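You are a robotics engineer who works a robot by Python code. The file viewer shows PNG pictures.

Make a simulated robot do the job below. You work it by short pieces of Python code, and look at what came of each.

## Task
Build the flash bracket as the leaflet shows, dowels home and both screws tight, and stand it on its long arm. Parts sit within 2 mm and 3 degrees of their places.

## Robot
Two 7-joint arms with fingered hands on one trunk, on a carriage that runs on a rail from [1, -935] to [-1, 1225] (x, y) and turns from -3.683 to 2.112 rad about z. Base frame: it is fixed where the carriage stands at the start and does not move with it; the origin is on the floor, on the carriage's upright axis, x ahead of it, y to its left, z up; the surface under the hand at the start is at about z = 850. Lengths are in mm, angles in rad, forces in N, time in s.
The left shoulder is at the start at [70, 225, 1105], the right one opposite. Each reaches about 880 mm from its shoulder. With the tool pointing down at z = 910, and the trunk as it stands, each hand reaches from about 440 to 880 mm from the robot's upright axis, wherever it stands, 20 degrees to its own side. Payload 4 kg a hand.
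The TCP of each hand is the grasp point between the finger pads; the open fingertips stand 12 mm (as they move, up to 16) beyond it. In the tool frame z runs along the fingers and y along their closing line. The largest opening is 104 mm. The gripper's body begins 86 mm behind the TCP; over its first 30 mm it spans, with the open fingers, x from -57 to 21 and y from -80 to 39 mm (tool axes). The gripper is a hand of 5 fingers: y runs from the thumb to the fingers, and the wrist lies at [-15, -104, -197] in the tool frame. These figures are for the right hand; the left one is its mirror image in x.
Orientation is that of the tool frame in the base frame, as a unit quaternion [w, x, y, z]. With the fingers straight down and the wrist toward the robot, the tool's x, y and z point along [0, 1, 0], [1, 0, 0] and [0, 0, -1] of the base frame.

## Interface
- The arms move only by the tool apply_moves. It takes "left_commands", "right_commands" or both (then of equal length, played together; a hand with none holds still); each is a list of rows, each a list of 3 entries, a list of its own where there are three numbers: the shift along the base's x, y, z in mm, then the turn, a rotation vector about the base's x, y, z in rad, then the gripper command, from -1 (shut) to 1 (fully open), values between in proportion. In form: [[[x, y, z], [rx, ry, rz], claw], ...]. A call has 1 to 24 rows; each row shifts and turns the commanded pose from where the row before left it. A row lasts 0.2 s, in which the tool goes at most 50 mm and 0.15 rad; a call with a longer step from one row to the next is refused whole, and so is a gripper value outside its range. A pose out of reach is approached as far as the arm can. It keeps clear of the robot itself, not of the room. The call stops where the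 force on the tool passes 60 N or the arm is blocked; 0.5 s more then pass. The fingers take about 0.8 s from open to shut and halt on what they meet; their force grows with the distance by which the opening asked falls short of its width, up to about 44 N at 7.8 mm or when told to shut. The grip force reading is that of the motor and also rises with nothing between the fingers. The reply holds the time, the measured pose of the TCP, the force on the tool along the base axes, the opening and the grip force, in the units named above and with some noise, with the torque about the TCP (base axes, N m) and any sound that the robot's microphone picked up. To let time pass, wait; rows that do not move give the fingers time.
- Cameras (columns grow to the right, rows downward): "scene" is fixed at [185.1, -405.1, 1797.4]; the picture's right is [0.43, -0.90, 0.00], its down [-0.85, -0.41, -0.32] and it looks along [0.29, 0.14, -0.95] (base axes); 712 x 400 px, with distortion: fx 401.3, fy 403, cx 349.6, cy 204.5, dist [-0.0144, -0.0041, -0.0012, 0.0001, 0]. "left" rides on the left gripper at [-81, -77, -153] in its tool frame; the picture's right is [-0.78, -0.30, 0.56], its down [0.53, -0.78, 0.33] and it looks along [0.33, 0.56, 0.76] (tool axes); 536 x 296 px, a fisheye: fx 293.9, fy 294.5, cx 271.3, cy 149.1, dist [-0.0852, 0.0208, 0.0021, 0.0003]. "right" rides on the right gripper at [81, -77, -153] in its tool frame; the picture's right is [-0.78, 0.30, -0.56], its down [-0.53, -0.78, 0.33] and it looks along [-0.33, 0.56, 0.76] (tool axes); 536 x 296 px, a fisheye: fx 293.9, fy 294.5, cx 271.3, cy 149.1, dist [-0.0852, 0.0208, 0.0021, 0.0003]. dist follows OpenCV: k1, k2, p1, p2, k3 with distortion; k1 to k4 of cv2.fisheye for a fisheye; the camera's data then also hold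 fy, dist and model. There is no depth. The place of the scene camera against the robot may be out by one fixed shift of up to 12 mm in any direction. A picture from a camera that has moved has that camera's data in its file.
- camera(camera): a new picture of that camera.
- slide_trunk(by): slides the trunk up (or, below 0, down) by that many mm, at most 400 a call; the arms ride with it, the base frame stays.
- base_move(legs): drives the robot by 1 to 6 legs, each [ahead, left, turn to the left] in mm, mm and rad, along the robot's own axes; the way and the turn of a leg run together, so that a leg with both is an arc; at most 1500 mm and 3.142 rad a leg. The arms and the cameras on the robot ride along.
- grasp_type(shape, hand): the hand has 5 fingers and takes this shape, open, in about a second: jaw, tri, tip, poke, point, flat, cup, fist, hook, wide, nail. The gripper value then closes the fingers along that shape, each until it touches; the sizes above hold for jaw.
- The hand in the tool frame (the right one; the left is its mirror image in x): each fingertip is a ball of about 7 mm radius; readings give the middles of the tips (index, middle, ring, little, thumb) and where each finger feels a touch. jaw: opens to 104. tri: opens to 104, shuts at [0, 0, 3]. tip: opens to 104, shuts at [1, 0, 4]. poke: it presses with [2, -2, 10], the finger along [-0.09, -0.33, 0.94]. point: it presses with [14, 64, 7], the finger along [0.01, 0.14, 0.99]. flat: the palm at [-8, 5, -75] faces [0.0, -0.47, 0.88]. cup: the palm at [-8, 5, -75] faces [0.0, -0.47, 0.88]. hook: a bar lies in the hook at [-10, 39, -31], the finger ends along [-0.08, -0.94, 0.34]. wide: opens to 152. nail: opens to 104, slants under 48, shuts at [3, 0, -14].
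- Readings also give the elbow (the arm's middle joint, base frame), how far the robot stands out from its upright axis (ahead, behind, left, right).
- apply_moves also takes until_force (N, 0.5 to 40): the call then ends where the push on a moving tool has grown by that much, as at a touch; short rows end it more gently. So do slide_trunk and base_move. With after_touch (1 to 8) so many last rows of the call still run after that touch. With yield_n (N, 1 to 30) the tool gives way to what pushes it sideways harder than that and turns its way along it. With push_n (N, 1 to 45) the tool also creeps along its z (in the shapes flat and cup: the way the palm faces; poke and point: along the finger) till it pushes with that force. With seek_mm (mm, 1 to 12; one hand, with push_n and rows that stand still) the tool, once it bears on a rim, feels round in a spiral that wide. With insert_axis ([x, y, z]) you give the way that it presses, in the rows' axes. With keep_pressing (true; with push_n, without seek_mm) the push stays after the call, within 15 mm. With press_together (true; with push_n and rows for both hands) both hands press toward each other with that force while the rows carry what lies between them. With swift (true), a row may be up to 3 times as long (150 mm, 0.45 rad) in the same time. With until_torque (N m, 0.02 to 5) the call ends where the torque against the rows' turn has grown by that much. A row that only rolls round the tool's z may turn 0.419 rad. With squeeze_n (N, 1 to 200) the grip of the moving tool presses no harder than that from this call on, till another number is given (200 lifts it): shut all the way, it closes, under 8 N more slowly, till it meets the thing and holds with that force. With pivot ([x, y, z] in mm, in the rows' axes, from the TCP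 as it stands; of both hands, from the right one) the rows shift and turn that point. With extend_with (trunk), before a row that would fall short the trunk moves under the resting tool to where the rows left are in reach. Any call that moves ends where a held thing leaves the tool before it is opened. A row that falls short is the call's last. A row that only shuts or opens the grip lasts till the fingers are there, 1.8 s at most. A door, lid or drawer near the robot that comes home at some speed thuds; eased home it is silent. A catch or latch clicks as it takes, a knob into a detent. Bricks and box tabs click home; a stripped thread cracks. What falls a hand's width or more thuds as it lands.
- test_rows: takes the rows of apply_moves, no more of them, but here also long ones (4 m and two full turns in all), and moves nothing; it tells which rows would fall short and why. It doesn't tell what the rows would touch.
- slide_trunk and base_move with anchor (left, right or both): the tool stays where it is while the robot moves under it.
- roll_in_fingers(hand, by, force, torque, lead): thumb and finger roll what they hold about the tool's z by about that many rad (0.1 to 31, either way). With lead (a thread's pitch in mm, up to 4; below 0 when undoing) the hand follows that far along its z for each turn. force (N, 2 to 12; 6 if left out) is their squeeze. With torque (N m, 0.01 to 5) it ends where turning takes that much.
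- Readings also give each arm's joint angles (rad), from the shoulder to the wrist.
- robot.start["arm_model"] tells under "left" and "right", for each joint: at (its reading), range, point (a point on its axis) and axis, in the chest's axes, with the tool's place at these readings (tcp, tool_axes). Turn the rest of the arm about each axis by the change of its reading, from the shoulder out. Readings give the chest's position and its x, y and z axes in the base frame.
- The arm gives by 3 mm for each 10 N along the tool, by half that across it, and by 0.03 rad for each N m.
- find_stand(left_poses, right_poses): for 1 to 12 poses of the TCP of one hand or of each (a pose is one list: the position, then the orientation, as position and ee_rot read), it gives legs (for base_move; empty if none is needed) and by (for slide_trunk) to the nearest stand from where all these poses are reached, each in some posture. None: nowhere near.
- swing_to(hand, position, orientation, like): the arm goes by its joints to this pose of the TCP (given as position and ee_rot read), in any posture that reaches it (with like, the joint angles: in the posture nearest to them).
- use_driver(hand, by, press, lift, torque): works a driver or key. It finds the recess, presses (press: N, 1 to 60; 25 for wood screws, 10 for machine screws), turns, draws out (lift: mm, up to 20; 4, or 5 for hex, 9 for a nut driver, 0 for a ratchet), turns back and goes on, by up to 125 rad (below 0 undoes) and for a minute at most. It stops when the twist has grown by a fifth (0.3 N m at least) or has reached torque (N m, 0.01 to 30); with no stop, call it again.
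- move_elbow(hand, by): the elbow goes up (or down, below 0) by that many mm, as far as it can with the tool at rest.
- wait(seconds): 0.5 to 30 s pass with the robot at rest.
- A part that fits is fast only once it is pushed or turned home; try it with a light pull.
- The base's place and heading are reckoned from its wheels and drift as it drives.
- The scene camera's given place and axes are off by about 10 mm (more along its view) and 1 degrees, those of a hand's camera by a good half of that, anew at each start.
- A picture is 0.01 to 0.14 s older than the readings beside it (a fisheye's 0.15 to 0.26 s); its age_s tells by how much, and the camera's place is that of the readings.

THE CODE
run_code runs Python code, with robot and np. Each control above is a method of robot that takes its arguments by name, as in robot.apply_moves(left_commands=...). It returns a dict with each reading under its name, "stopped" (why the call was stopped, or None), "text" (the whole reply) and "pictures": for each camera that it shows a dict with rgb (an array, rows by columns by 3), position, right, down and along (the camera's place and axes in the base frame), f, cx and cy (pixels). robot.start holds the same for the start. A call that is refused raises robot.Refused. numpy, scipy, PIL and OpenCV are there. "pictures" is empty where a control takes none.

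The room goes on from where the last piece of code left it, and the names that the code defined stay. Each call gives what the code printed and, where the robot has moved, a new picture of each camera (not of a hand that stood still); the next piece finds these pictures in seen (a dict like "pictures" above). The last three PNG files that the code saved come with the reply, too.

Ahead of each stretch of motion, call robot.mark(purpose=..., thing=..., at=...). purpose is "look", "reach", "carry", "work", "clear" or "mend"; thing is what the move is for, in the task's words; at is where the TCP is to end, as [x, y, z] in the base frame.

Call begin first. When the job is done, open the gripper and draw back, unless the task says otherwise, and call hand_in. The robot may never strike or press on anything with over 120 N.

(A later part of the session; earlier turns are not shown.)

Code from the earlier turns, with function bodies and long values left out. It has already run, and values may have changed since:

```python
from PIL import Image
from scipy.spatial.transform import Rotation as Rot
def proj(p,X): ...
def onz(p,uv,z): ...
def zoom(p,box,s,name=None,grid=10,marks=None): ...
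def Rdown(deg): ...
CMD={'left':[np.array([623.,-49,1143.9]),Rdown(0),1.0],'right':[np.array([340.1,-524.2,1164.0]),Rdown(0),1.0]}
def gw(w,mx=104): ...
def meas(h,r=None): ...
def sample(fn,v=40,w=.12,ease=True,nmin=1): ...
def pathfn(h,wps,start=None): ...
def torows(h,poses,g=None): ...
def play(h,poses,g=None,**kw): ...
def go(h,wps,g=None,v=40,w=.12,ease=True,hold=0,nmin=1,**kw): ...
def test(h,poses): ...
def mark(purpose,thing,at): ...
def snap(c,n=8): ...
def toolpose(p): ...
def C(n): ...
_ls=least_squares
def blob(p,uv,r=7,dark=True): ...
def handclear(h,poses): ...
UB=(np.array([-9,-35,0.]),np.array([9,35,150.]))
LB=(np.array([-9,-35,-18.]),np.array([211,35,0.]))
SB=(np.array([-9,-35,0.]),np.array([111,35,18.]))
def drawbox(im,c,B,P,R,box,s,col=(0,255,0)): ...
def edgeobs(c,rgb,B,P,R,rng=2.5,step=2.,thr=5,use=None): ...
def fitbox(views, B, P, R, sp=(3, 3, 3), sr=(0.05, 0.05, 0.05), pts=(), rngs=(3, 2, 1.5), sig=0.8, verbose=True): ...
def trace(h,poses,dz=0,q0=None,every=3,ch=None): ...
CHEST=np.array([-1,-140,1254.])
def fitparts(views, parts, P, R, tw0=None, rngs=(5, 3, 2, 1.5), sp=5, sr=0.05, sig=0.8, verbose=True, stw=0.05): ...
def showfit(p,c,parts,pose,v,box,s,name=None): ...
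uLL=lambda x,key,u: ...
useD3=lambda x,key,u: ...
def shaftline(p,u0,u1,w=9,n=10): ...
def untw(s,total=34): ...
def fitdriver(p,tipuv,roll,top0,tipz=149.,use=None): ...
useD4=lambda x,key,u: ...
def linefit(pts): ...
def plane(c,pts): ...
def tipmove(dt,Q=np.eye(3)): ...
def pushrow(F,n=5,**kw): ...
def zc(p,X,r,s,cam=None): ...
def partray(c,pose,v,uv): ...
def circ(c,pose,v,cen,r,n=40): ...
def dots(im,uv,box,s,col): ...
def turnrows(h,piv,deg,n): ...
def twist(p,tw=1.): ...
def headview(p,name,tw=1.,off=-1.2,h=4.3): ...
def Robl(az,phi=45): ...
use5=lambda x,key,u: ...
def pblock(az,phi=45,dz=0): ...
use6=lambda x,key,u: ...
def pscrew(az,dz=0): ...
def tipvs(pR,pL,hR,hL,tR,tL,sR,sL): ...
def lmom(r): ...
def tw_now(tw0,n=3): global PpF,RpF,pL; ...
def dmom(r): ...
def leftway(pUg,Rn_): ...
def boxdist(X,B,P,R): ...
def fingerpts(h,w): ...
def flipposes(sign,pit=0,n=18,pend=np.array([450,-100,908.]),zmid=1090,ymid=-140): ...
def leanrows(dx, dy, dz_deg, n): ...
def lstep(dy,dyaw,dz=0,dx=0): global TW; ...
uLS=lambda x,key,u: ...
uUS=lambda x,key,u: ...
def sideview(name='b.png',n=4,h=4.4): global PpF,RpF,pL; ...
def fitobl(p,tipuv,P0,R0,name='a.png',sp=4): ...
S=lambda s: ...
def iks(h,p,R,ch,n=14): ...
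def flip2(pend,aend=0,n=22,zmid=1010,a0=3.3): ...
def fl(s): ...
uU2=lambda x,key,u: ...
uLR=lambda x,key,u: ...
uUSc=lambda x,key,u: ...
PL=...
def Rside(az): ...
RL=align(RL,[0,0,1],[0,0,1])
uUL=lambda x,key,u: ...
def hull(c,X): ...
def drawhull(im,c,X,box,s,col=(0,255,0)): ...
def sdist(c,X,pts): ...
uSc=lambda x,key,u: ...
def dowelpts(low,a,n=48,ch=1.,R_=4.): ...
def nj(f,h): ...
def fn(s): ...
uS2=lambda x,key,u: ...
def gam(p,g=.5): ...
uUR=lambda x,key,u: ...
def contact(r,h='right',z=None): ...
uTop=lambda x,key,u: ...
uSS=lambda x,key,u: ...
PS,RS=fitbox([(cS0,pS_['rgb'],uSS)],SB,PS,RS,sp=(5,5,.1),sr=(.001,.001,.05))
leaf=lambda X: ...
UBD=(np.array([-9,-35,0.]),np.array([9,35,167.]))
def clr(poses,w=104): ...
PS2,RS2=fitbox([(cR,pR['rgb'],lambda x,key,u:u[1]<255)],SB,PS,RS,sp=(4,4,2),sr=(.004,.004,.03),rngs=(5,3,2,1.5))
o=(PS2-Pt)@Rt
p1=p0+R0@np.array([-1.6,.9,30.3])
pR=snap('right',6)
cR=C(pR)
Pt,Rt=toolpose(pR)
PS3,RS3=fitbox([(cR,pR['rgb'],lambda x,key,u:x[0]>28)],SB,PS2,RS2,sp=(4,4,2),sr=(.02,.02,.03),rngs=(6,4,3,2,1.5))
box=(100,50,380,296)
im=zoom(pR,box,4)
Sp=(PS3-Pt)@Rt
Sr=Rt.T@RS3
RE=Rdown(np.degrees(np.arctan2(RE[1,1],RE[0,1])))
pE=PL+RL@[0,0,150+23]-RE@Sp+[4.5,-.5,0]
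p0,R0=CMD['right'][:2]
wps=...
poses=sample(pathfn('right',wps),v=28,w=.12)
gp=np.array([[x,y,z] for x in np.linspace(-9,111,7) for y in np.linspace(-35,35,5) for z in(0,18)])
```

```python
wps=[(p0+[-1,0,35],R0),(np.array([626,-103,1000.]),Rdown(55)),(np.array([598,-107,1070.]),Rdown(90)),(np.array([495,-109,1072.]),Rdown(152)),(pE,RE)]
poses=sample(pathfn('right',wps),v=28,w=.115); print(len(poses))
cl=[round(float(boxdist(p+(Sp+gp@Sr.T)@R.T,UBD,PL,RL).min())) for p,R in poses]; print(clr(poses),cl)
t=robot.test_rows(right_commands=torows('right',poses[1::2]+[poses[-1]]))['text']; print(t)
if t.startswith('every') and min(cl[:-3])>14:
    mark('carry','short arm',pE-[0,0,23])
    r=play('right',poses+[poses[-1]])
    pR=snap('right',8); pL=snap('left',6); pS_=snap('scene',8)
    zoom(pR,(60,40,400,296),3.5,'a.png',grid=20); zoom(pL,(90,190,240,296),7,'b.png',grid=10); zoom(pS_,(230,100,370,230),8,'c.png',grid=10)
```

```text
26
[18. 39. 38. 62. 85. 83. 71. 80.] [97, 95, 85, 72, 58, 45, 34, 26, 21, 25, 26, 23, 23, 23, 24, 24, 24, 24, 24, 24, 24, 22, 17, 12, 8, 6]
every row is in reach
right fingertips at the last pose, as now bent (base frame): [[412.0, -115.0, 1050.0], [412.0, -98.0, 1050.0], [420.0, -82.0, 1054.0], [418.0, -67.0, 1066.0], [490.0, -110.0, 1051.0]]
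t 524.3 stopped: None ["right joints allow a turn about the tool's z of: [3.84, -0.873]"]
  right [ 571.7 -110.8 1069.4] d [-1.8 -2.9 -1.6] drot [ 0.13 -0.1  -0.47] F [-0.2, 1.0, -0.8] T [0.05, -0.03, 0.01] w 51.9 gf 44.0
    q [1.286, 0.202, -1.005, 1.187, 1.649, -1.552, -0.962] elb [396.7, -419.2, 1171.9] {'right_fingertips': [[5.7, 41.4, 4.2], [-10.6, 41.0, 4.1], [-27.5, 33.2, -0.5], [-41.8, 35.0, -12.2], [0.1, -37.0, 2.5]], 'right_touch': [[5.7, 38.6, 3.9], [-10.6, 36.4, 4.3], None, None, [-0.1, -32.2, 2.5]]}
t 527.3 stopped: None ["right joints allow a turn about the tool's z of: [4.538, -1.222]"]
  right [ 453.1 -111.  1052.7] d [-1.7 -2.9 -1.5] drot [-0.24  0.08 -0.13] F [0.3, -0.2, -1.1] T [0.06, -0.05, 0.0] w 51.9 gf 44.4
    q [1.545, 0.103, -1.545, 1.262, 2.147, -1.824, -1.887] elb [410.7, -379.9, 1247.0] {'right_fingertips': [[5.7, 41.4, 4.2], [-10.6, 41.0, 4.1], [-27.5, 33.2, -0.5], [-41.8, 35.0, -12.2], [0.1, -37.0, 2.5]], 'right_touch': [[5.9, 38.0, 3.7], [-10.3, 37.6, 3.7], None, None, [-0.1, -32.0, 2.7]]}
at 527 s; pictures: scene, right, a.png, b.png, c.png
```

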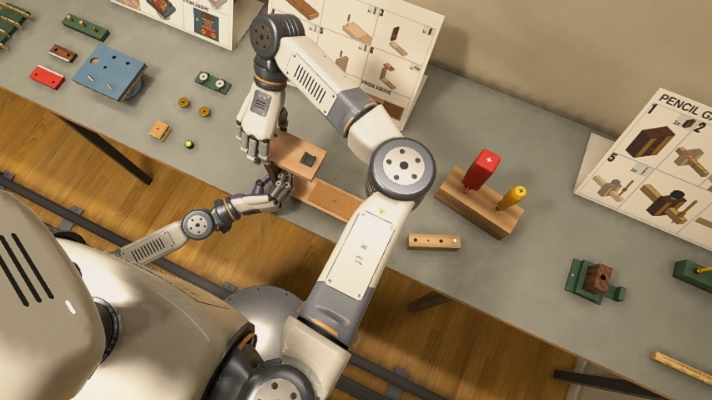

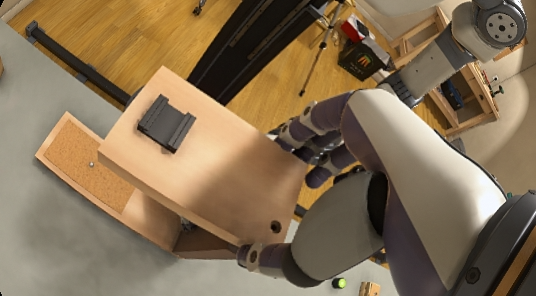

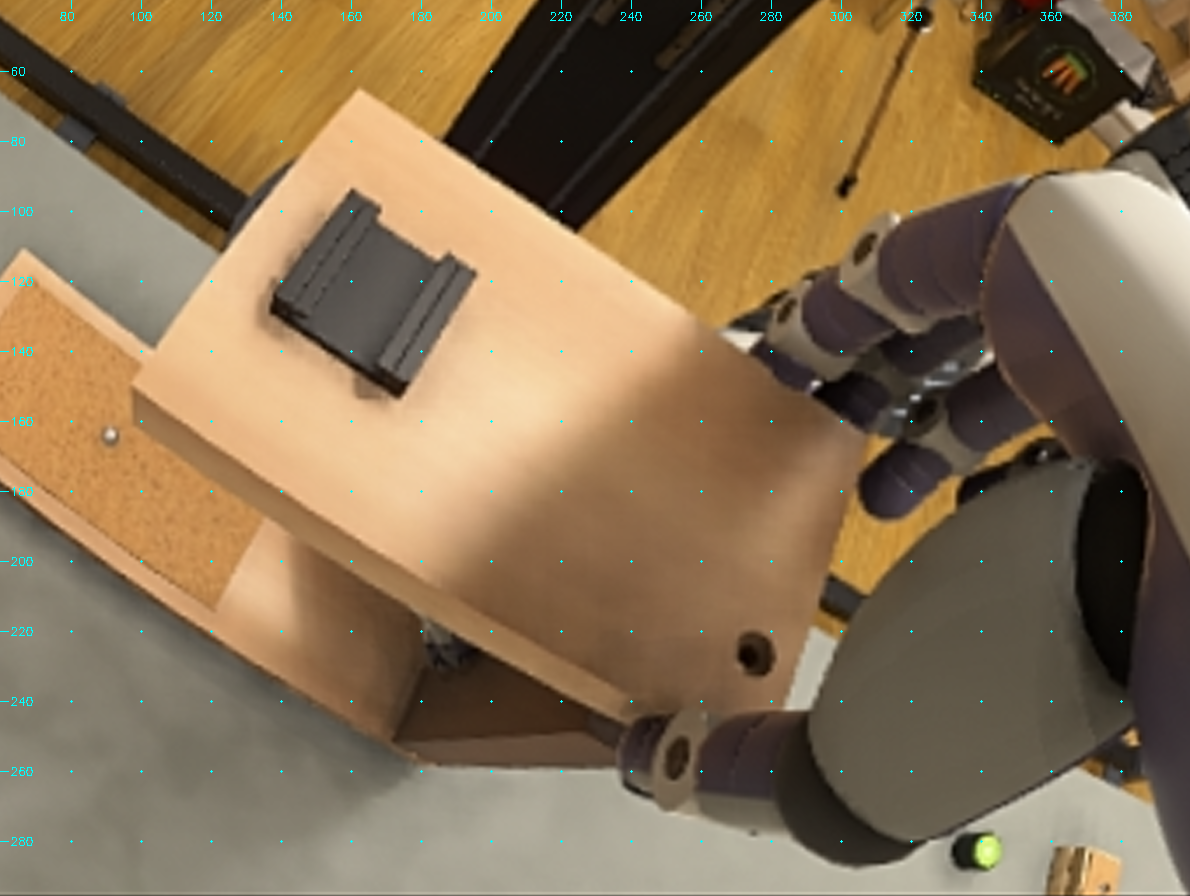

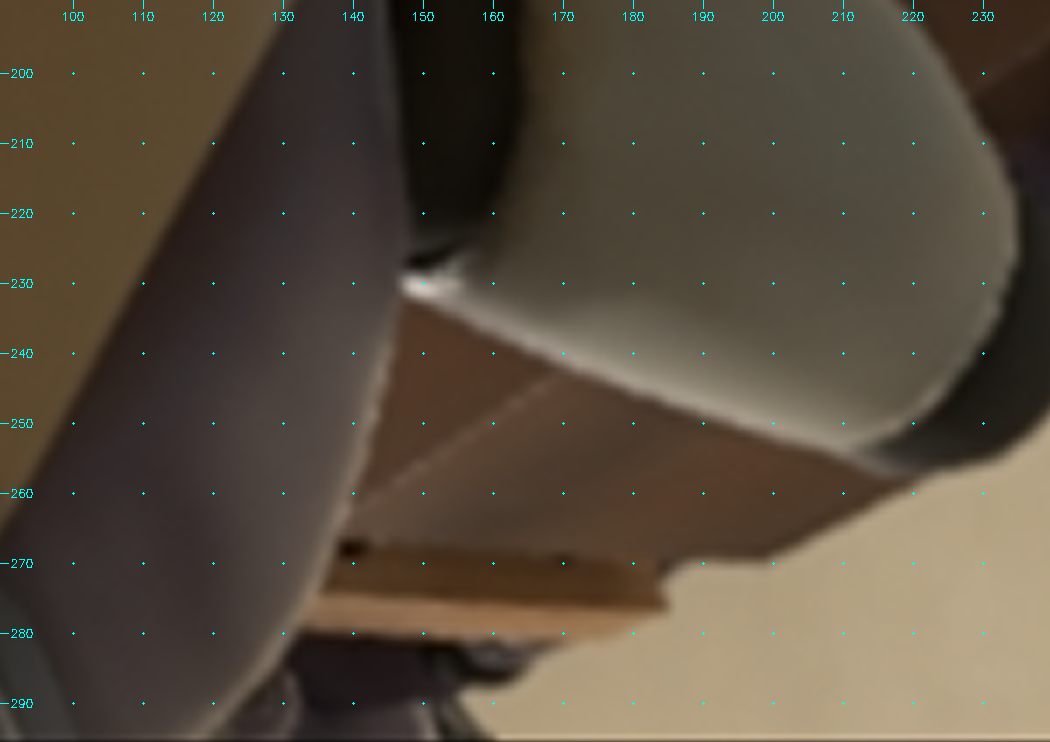

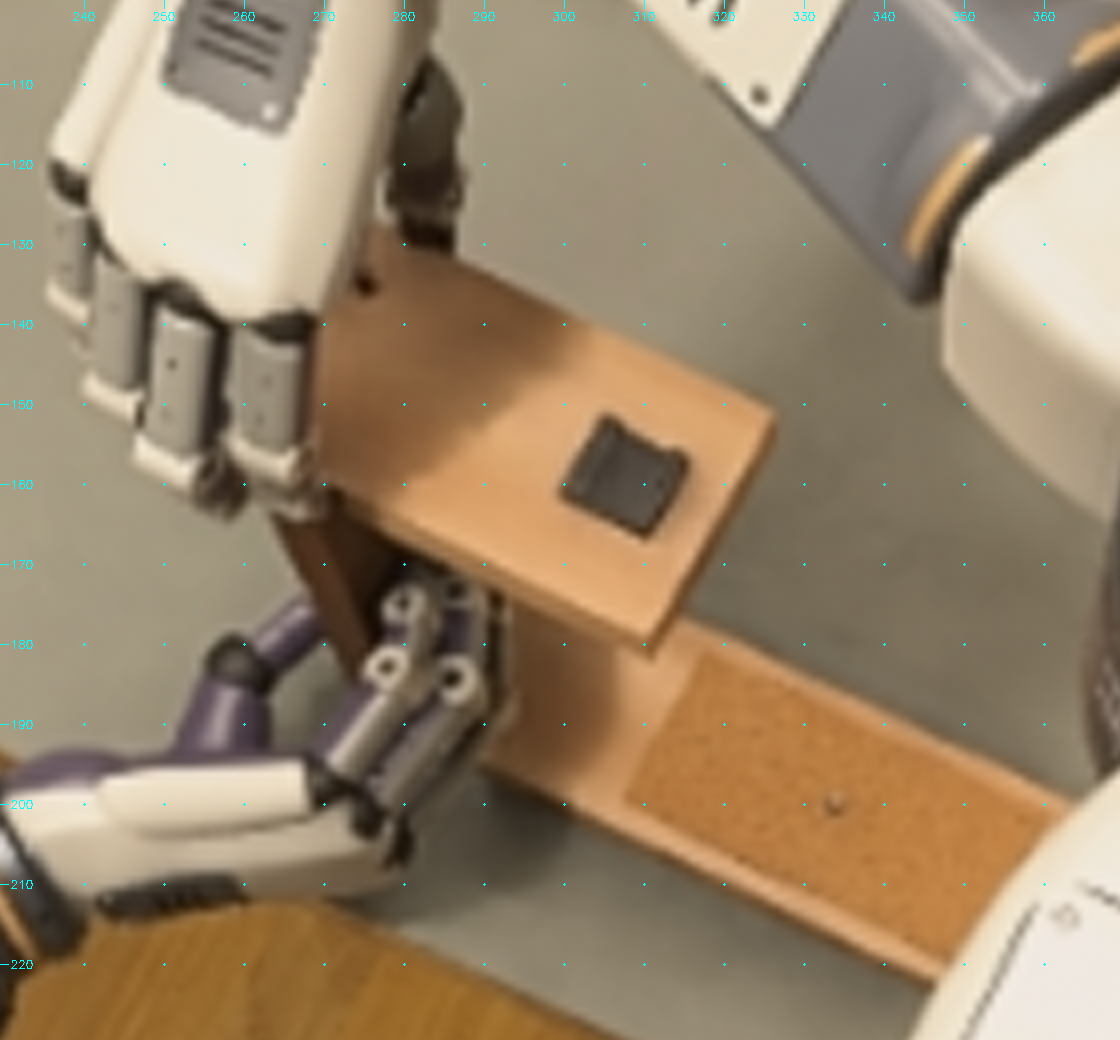

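```python
def fit2(views,bodies,rngs=(5,3,2,1.5),sig=.8,pts=(),scr=.004):
    # bodies: (P,R,[boxes],sp,sr); views: (cam,rgb,{(body,box):use},shift sigma); pts: (view,body,X,uv,sigma)
    nb=len(bodies); nv=len(views); x=np.zeros(6*nb+6*nv)
    def pose(x,b,v=None):
        P,R=bodies[b][0]+x[6*b:6*b+3],Rot.from_rotvec(x[6*b+3:6*b+6]).as_matrix()@bodies[b][1]
        if v is not None:
            o=x[6*nb+6*v:6*nb+6*v+6]; Q=Rot.from_rotvec(o[3:]).as_matrix(); c=views[v][0]['position']; P=c+Q@(P-c)+o[:3]; R=Q@R
        return P,R
    for rng in rngs:
        ob=[]
        for v,(c,rgb,uses,sc) in enumerate(views):
            for (b,k),use in uses.items():
                l=edgeobs(c,rgb,bodies[b][2][k],*pose(x,b,v),rng,use=use,thr=3)
                if l: ob.append((v,b,np.array([o[0] for o in l]),np.array([o[1] for o in l]),np.array([o[2] for o in l])))
        def f(x):
            r=[]
            for b in range(nb): r+=[x[6*b:6*b+3]/bodies[b][3],x[6*b+3:6*b+6]/bodies[b][4]]
            for v in range(nv): o=x[6*nb+6*v:6*nb+6*v+6]; r+=[o[:3]/views[v][3],o[3:]/scr]
            for v,b,X,uv,n in ob:
                P,R=pose(x,b,v); e=((proj(views[v][0],P+X@R.T)-uv)*n).sum(1); r.append(np.sign(e)*np.sqrt(.16*np.log1p(e*e/.16))/sig)
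            for v,b,X,uv,s_ in pts:
                P,R=pose(x,b,v); r.append((proj(views[v][0],P+R@np.array(X,float))[0]-uv)/s_)
            return np.concatenate(r)
        s=_ls(f,x,x_scale=[1,1,1,.01,.01,.01]*nb+[1,1,1,.003,.003,.003]*nv); x=s.x
    Cv=np.linalg.inv(s.jac.T@s.jac)
    def relv(x):
        (PA,RA),(PB,RB)=pose(x,1),pose(x,0); return np.r_[(PA+RA@[0,-18,0]-PB-RB@[0,-18,150])@RB,np.degrees(Rot.from_matrix(RB.T@RA).as_rotvec())]
    J=np.array([(relv(x+d)-relv(x-d))/2e-4 for d in np.eye(len(x))*1e-4]).T
    print('hole-dowel (part axes), rot deg',relv(x).round(2),'sd',np.sqrt(np.diag(J@Cv@J.T)).round(2))
    print([(v,b,len(X),round(float(np.median(np.abs(((proj(views[v][0],pose(x,b,v)[0]+X@pose(x,b,v)[1].T)-uv)*n).sum(1)))),2)) for v,b,X,uv,n in ob],'cams',[x[6*nb+6*v:6*nb+6*v+3].round(1) for v in range(nv)])
    return (lambda b,v=None:pose(x,b,v)),relv(x)
def show2(p,c,po,v,box,s,name):
    im=zoom(p,box,s)
    for b,Bs in[(0,[LB,UB]),(1,[SB])]:
        for B in Bs: drawbox(im,c,B,*po(b,v),box,s,[(0,255,0),(255,0,255)][b])
    Image.fromarray(im).save(name); return im
cR,cL,cS=C(pR),C(pL),C(pS_); Pt,Rt=toolpose(pR)
PS3,RS3=fitbox([(cR,pR['rgb'],lambda x,key,u:x[0]>28)],SB,Pt+Rt@Sp,Rt@Sr,sp=(2,2,2),sr=(.03,.03,.03),rngs=(6,4,3,2,1.5))
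Sp=(PS3-Pt)@Rt; Sr=Rt.T@RS3; print(Sp,Sr.round(3))
uR={(0,0):lambda x,key,u:(x[1]>34 and x[2]>-1 and x[0]>12) or (x[0]>210 and x[2]>-1) or (x[1]<-34 and u[0]<98),(0,1):lambda x,key,u:x[1]>34 and 176<u[0]<224 and x[2]>3,(1,0):lambda x,key,u:x[0]>28 or (x[0]<-8.9 and 190<u[1]<238)}
uL={(0,1):lambda x,key,u:x[2]>35 and ((u[0]>216 and u[1]<185 and u[0]<255) or (u[1]>259 and u[0]>146) or (u[0]>240 and u[1]>236) or (u[0]>282) or (x[1]<0 and x[0]<0 and x[2]<149 and (143<u[0]<168 or 232<u[0]<265))),(1,0):lambda x,key,u:u[1]>272 and u[0]>138}
uS={(0,0):lambda x,key,u:(x[1]>34 and 322<u[0]<360) or (x[1]<-34 and 298<u[0]<343),(0,1):lambda x,key,u:x[1]<-34 and 166<u[1]<180 and u[0]<277,(1,0):lambda x,key,u:x[0]>22}
po,rv=fit2([(cR,pR['rgb'],uR,2.5),(cL,pL['rgb'],uL,2.5),(cS,pS_['rgb'],uS,3.)],[(PL+[1.5,-2,0],RL,[LB,UB],np.array([3,3,.7]),np.array([.005,.005,.03])),(PS3,RS3,[SB],3,.03)])
show2(pR,cR,po,0,(30,50,330,280),4,'a.png');show2(pL,cL,po,1,(120,220,230,296),10,'b.png');show2(pS_,cS,po,2,(240,115,370,230),8,'c.png');
print('holes in left',proj(cL,[po(1,1)[0]+po(1,1)[1]@[0,y,0] for y in(-18,18)]))
```

```text
fit d [-0.02  0.52 -0.  ] deg [ 2.43 -0.24  0.58] sd [0.28 0.12 0.63 0.46 0.3  0.19] [(157, 0.08)]
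[-7.371  2.263 13.555] [[ 0.999  0.009  0.036]
 [ 0.009 -1.     0.008]
 [ 0.036 -0.008 -0.999]]
hole-dowel (part axes), rot deg [ 0.26  0.18 22.51  0.31  1.97  0.17] sd [0.33 0.3  0.8  0.25 0.31 0.15]
[(0, 0, 154, 0.06), (0, 0, 117, 0.17), (0, 1, 174, 0.09), (1, 0, 76, 0.09), (1, 1, 51, 0.17), (2, 0, 115, 0.07), (2, 0, 76, 0.08), (2, 1, 163, 0.06)] cams [array([-0.2,  0.2,  0.7]), array([-1.1,  0.8, -0.3]), array([ 0.9, -1.6,  1.6])]
holes in left [[137.238 264.97 ]
 [168.917 267.833]]
at 527 s; pictures: a.png, b.png, c.png
```

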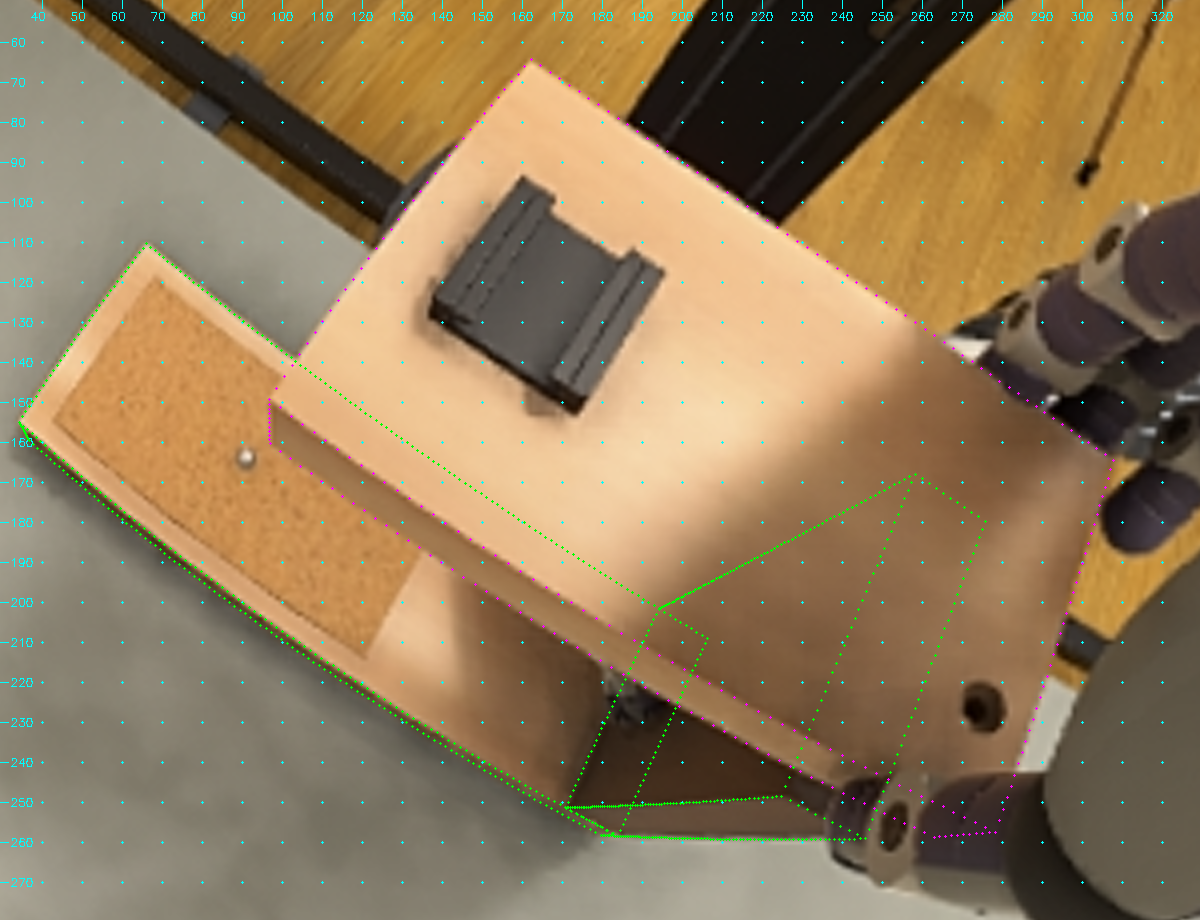

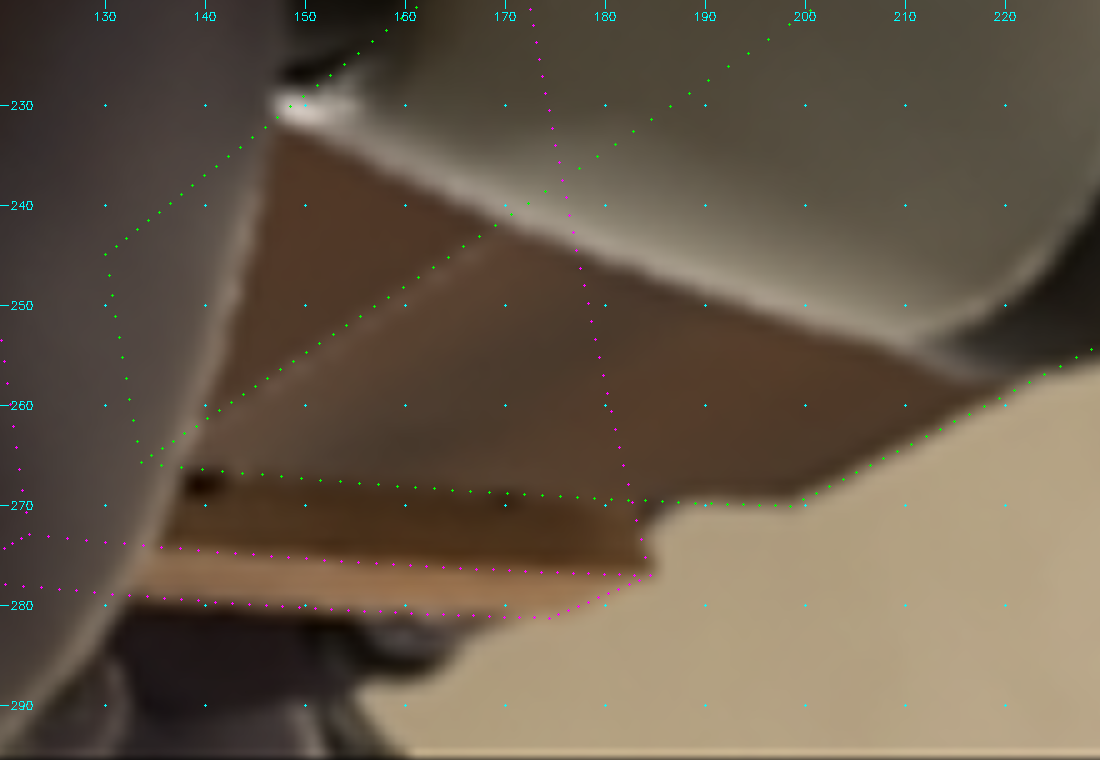

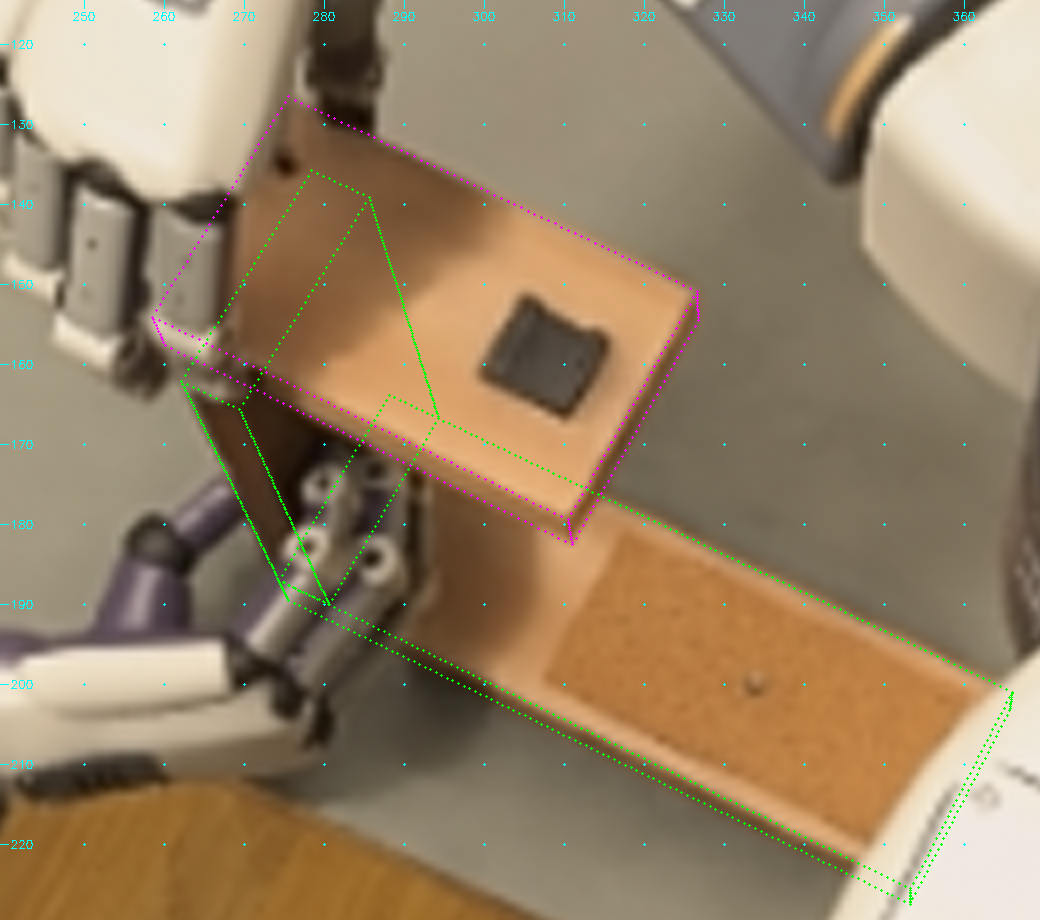

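```python
PL,RL=po(0); PA,RA=po(1); Hd=PL+RL@[0,-18,150]
def steer(rv,gap,k=1.):
    # move the held board so that its hole stands on the dowel's axis, square, at that gap
    p0,R0=CMD['right'][:2]; h=p0+R0@(Sp+Sr@[0,-18,0]); Q=Rot.from_rotvec(-RL@np.radians(rv[3:])*k).as_matrix()
    h2=h-RL@np.array([rv[0]*k,rv[1]*k,rv[2]-gap]); return h2+Q@(p0-h),Q@R0
tg=steer(rv,18)
r=go('right',[tg],v=2.5,w=.02,hold=1)
def look2(rngs=(4,3,2,1.5),pics=True):
    global pR,pL,pS_,po,rv,Sp,Sr,cR,cL,cS,PA,RA
    pR=snap('right',6); pL=snap('left',6); pS_=snap('scene',6); cR,cL,cS=C(pR),C(pL),C(pS_); Pt,Rt=toolpose(pR)
    PA,RA=fitbox([(cR,pR['rgb'],lambda x,key,u:x[0]>28)],SB,Pt+Rt@Sp,Rt@Sr,sp=(2,2,2),sr=(.03,.03,.03),rngs=(8,6,4,3,2,1.5),verbose=False)
    Sp=(PA-Pt)@Rt; Sr=Rt.T@RA; print('board in tool',Sp.round(2),np.degrees(Rot.from_matrix(Sr@np.diag([1,-1,-1.])).as_rotvec()).round(2))
    po,rv=fit2([(cR,pR['rgb'],uR,2.5),(cL,pL['rgb'],uL,2.5),(cS,pS_['rgb'],uS,3.)],[(PL,RL,[LB,UB],np.array([3,3,.7]),np.array([.005,.005,.03])),(PA,RA,[SB],3,.03)],rngs=rngs)
    if pics:
        show2(pR,cR,po,0,(30,50,330,280),3.5,'a.png');show2(pL,cL,po,1,(120,235,230,296),10,'b.png');show2(pS_,cS,po,2,(240,115,370,230),6,'c.png')
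uL[(1,0)]=lambda x,key,u:u[1]>271.5 and u[0]>138
look2()
```

```text
t 528.4 stopped: None ["right joints allow a turn about the tool's z of: [4.538, -1.222]"]
  right [ 452.2 -110.7 1049.3] d [-2.5 -3.2 -0.5] drot [ 0.02 -0.19 -0.28] F [-0.1, 0.4, -0.9] T [0.07, 0.01, 0.02] w 51.9 gf 44.1
    q [1.543, 0.084, -1.557, 1.241, 2.142, -1.836, -1.876] elb [410.1, -372.7, 1243.8] {'right_fingertips': [[5.7, 41.4, 4.2], [-10.6, 41.0, 4.1], [-27.5, 33.2, -0.5], [-41.8, 35.0, -12.2], [0.1, -37.0, 2.5]], 'right_touch': [[6.2, 38.0, 4.6], [-10.3, 37.4, 5.0], None, None, [1.0, -32.1, 2.8]]}
board in tool [-7.39  2.24 13.43] [ 0.4  -2.27  0.57]
hole-dowel (part axes), rot deg [ 0.09  0.31 17.68  0.13  0.45 -0.11] sd [0.31 0.31 0.76 0.25 0.3  0.15]
[(0, 0, 154, 0.06), (0, 0, 119, 0.2), (0, 1, 174, 0.09), (1, 0, 77, 0.13), (1, 1, 57, 0.25), (2, 0, 117, 0.08), (2, 0, 73, 0.08), (2, 1, 164, 0.08)] cams [array([0.9, 0.3, 1.2]), array([-1.8,  1. , -0.1]), array([ 0.4, -2. ,  2. ])]
at 528 s; pictures: scene, right, a.png, b.png, c.png
```

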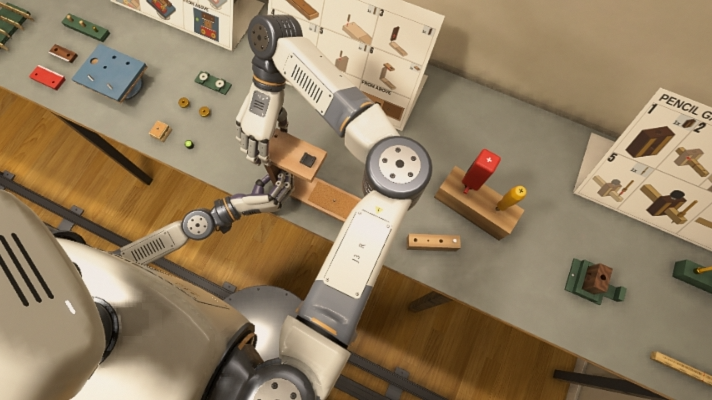

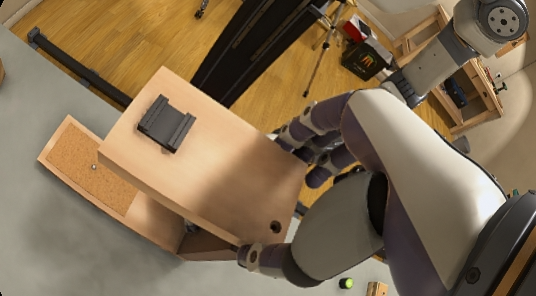

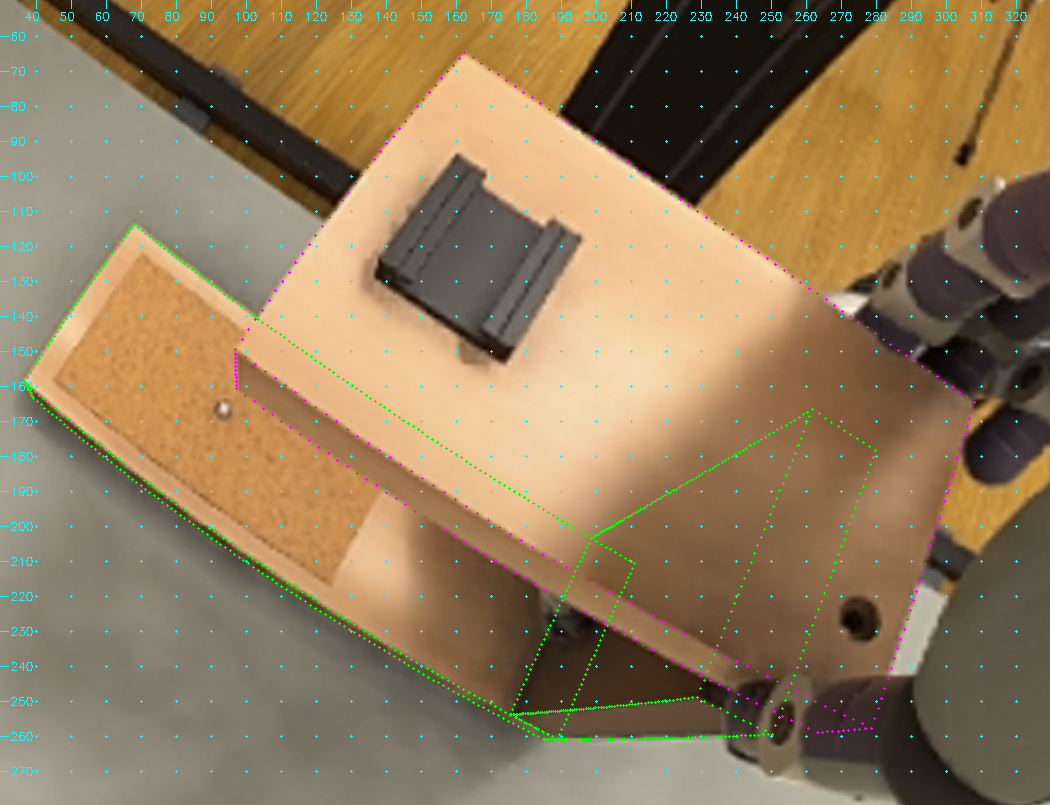

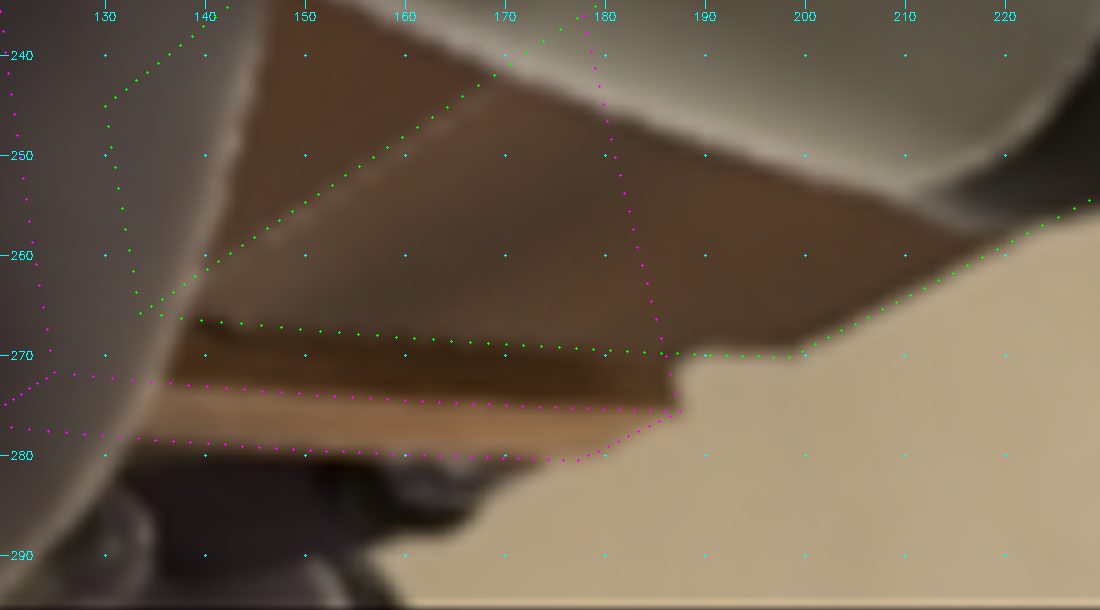

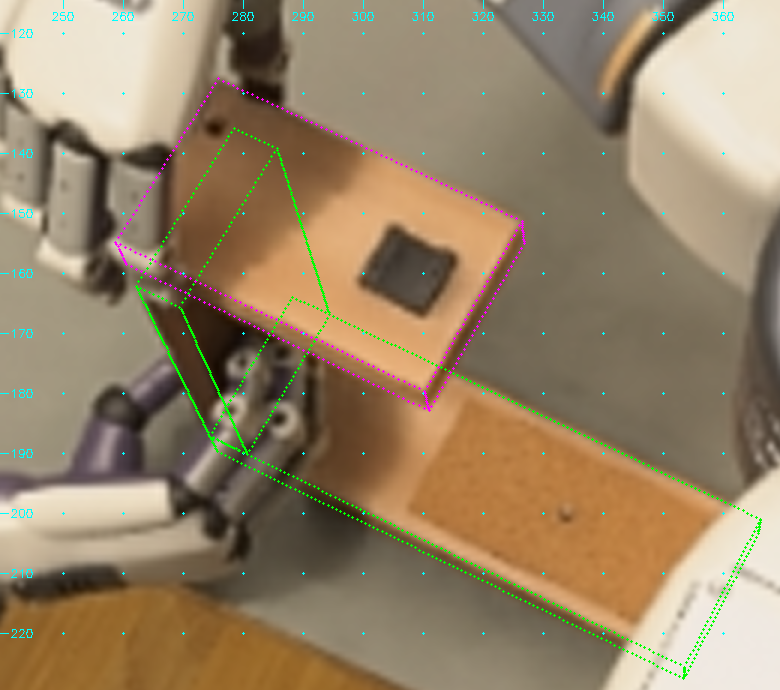

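```python
tg=steer(rv,16.5)
mark('work','short arm',tg[0]-[0,0,16])
poses=[tg]+[(tg[0]-[0,0,z],tg[1]) for z in np.arange(1,16,1.)]
r=play('right',poses,until_force=9); print(r['left_force'],r['left_ft_torque'])
uL[(1,0)]=lambda x,key,u:u[1]>270.5 and u[0]>138 and not(x[2]<1 and x[0]<-8.9)
look2()
```

```text
t 531.6 stopped: stopped in row 14 (right hand): the force on the tool changed by as much as was asked; the commanded pose now lies on the row's line, as far along as the tool got ["right joints allow a turn about the tool's z of: [4.538, -1.222]", "stopped in row 14 (right hand): the force on the tool changed by as much as was asked; the commanded pose now lies on the row's line, as far along as the tool got"]
  right [ 451.2 -109.2 1042.1] d [-3.2 -2.   8.5] drot [-0.02 -0.   -0.31] F [-0.9, -0.1, 0.9] T [0.06, 0.0, -0.02] w 51.6 gf 43.8
    q [1.527, 0.073, -1.56, 1.227, 2.128, -1.84, -1.878] elb [407.4, -371.4, 1242.0] {'right_fingertips': [[5.7, 41.4, 4.2], [-10.6, 41.0, 4.1], [-27.5, 33.2, -0.5], [-41.8, 35.0, -12.2], [1.1, -36.7, 3.0]], 'right_touch': [[5.9, 38.3, 3.8], [-10.8, 36.7, 2.9], None, None, [0.4, -32.8, 2.6]]}
[-0.1, -1.3, 4.1] [0.24, -0.01, -0.05]
board in tool [-6.86  2.01 13.17] [ 0.35 -2.19  1.29]
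hole-dowel (part axes), rot deg [ 0.73  0.3   9.75 -0.28 -0.15 -0.61] sd [0.41 0.36 0.89 0.25 0.34 0.16]
[(0, 0, 153, 0.06), (0, 0, 109, 0.18), (0, 1, 176, 0.08), (1, 0, 77, 0.09), (1, 1, 22, 1.37), (2, 0, 121, 0.07), (2, 0, 78, 0.12), (2, 1, 171, 0.08)] cams [array([ 0.7, -0. ,  0.4]), array([-3. ,  1.2,  3.6]), array([ 1.3, -0.6,  0.8])]
at 532 s; pictures: scene, right, a.png, b.png, c.png
```

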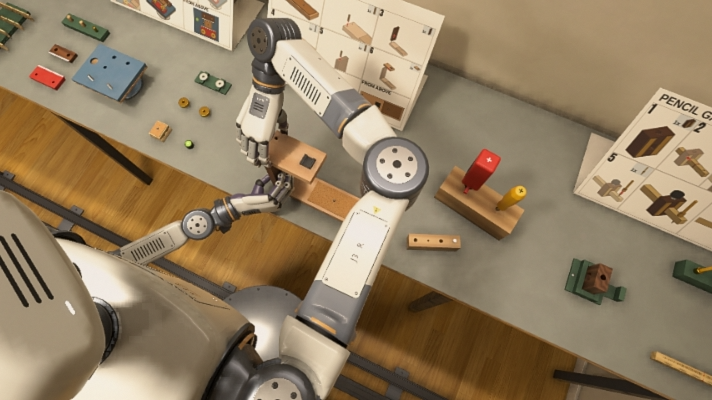

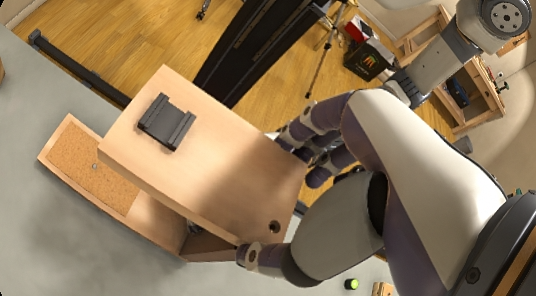

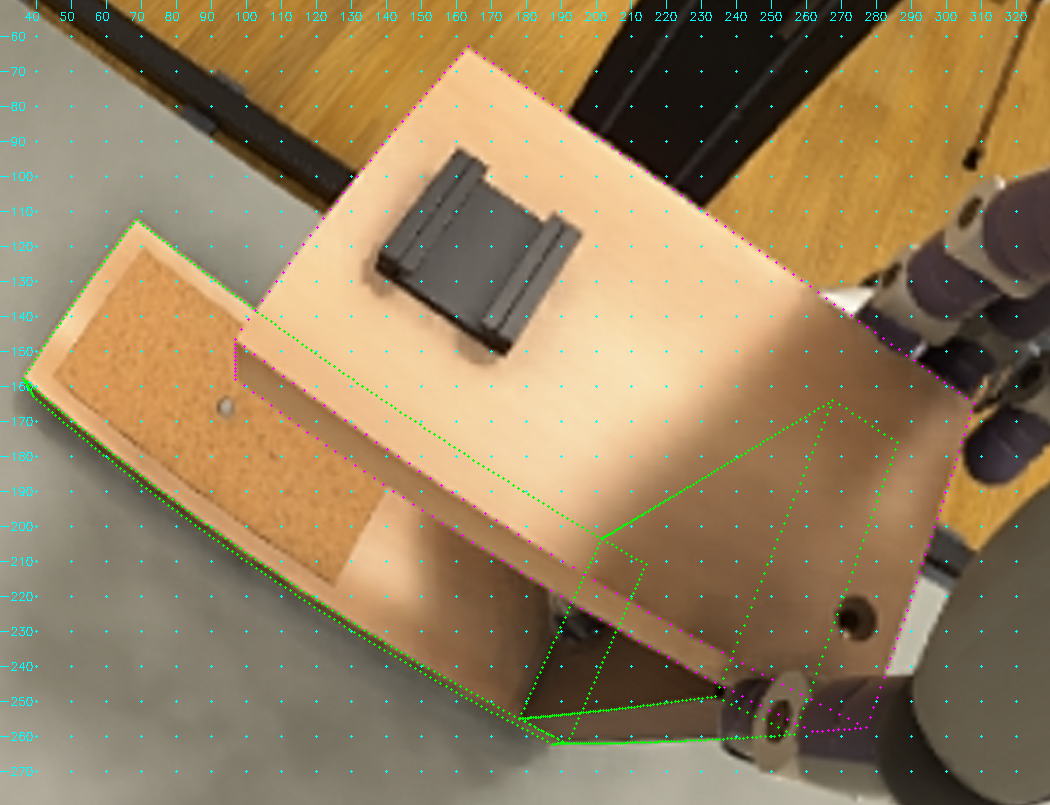

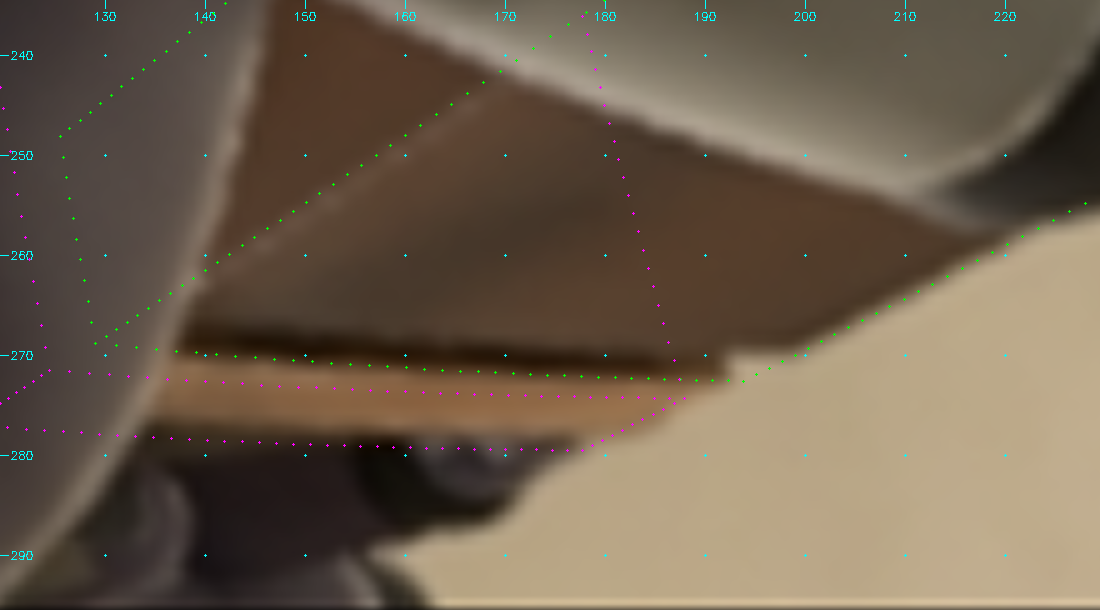

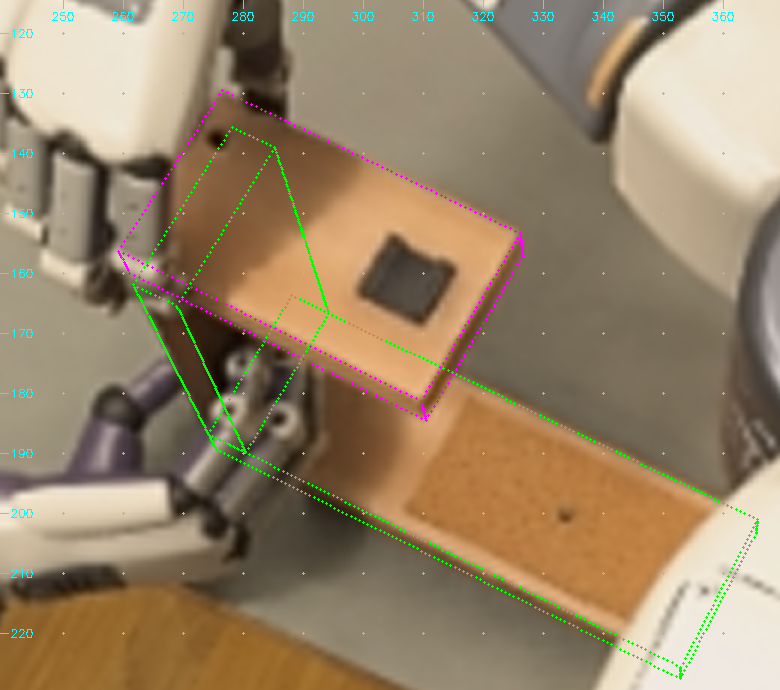

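```python
CMD['right'][0][2]=meas('right')[0][2]+.2
p0,R0=CMD['right'][:2]; piv=p0+R0@(Sp+Sr@[0,-18,0])
r=play('right',[(p-[0,0,1.5*(i+1)],R) for i,(p,R) in enumerate(turnrows('right',piv,.6,2))])
uL[(0,1)]=lambda x,key,u:35<x[2]<149 and ((u[0]>216 and u[1]<185 and u[0]<255) or (u[1]>259 and u[0]>202) or (u[0]>240 and u[1]>236) or (u[0]>282) or (x[1]<0 and x[0]<0 and (143<u[0]<168 or 232<u[0]<265)))
uL[(1,0)]=lambda x,key,u:x[2]>17 and x[0]<-8.9 and u[0]>138
for F,n in[(22,4),(36,6)]:
    r=pushrow(F,n,keep_pressing=True,insert_axis=[0,0,-1])
    if r['stopped']: break
look2()
```

```text
t 532.2 stopped: None ["right joints allow a turn about the tool's z of: [4.538, -1.222]"]
  right [ 451.  -109.3 1041.8] d [-3.5 -2.3  2.5] drot [-0.01 -0.15 -0.34] F [-0.3, 0.2, 4.8] T [0.03, 0.01, 0.0] w 51.6 gf 43.8
    q [1.525, 0.073, -1.559, 1.229, 2.124, -1.841, -1.887] elb [407.4, -371.4, 1242.0] {'right_fingertips': [[5.7, 41.4, 4.2], [-10.6, 41.0, 4.1], [-27.5, 33.2, -0.5], [-41.8, 35.0, -12.2], [1.1, -36.7, 3.0]], 'right_touch': [[5.5, 37.8, 3.3], [-11.0, 36.5, 3.9], None, None, [1.3, -33.4, 3.5]]}
t 533.3 stopped: None ["right joints allow a turn about the tool's z of: [4.538, -1.222]"]
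  right [ 451.3 -109.2 1037.2] d [-3.2 -2.2 -2.1] drot [ 0.07 -0.07 -0.51] F [0.3, -1.4, 17.1] T [0.01, 0.11, -0.03] w 51.6 gf 44.2
    q [1.517, 0.072, -1.559, 1.223, 2.117, -1.84, -1.892] elb [408.6, -369.0, 1236.5] {'right_mean force': [0.44, -0.71, 13.16], 'right_still pressing with': 22, 'right_fingertips': [[5.7, 41.4, 4.2], [-10.1, 41.5, 4.0], [-27.5, 33.2, -0.5], [-41.8, 35.0, -12.2], [0.4, -37.5, 3.1]], 'right_touch': [[5.5, 36.6, 4.6], [-10.0, 36.5, 4.0], None, None, [0.0, -33.4, 2.9]]}
  left F [2.0, -1.2, 2.0] T [0.26, 0.01, -0.01]
t 535.1 stopped: None ["right joints allow a turn about the tool's z of: [4.538, -1.222]"]
  right [ 452.1 -109.3 1013. ] d [ -2.4  -2.3 -26.3] drot [ 0.15 -0.31 -0.34] F [1.1, -0.2, 11.5] T [0.05, -0.24, 0.11] w 48.0 gf 44.4
    q [1.482, 0.07, -1.573, 1.22, 2.079, -1.817, -1.911] elb [408.0, -368.6, 1220.5] {'right_mean force': [1.86, -0.96, 19.77], 'right_still pressing with': 36, 'right_fingertips': [[5.9, 35.0, 3.0], [-11.2, 42.0, 2.8], [-27.5, 33.2, -0.5], [-41.8, 35.0, -12.2], [-0.2, -34.5, 2.6]], 'right_touch': [[6.2, 36.8, -8.7], [-11.0, 37.5, 4.3], None, None, [0.2, -31.3, 1.1]]}
  left F [-0.6, 0.6, 2.8] T [0.22, 0.0, -0.06]
board in tool [-7.42  2.82 10.92] [-0.77  0.46  0.09]
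hole-dowel (part axes), rot deg [ 1.55 -2.73 -8.49 -0.96 -5.77  6.81] sd [0.52 0.45 0.95 0.45 0.42 0.22]
[(0, 0, 150, 0.05), (0, 0, 88, 0.17), (0, 1, 110, 0.31), (1, 0, 47, 0.2), (1, 1, 30, 0.31), (2, 0, 123, 0.12), (2, 0, 70, 0.13), (2, 1, 134, 0.35)] cams [array([-0.2,  0.1,  0.1]), array([-0.4, -0.2, -2.8]), array([ 0.2, -0.2,  1.1])]
at 535 s; pictures: scene, right, a.png, b.png, c.png
```

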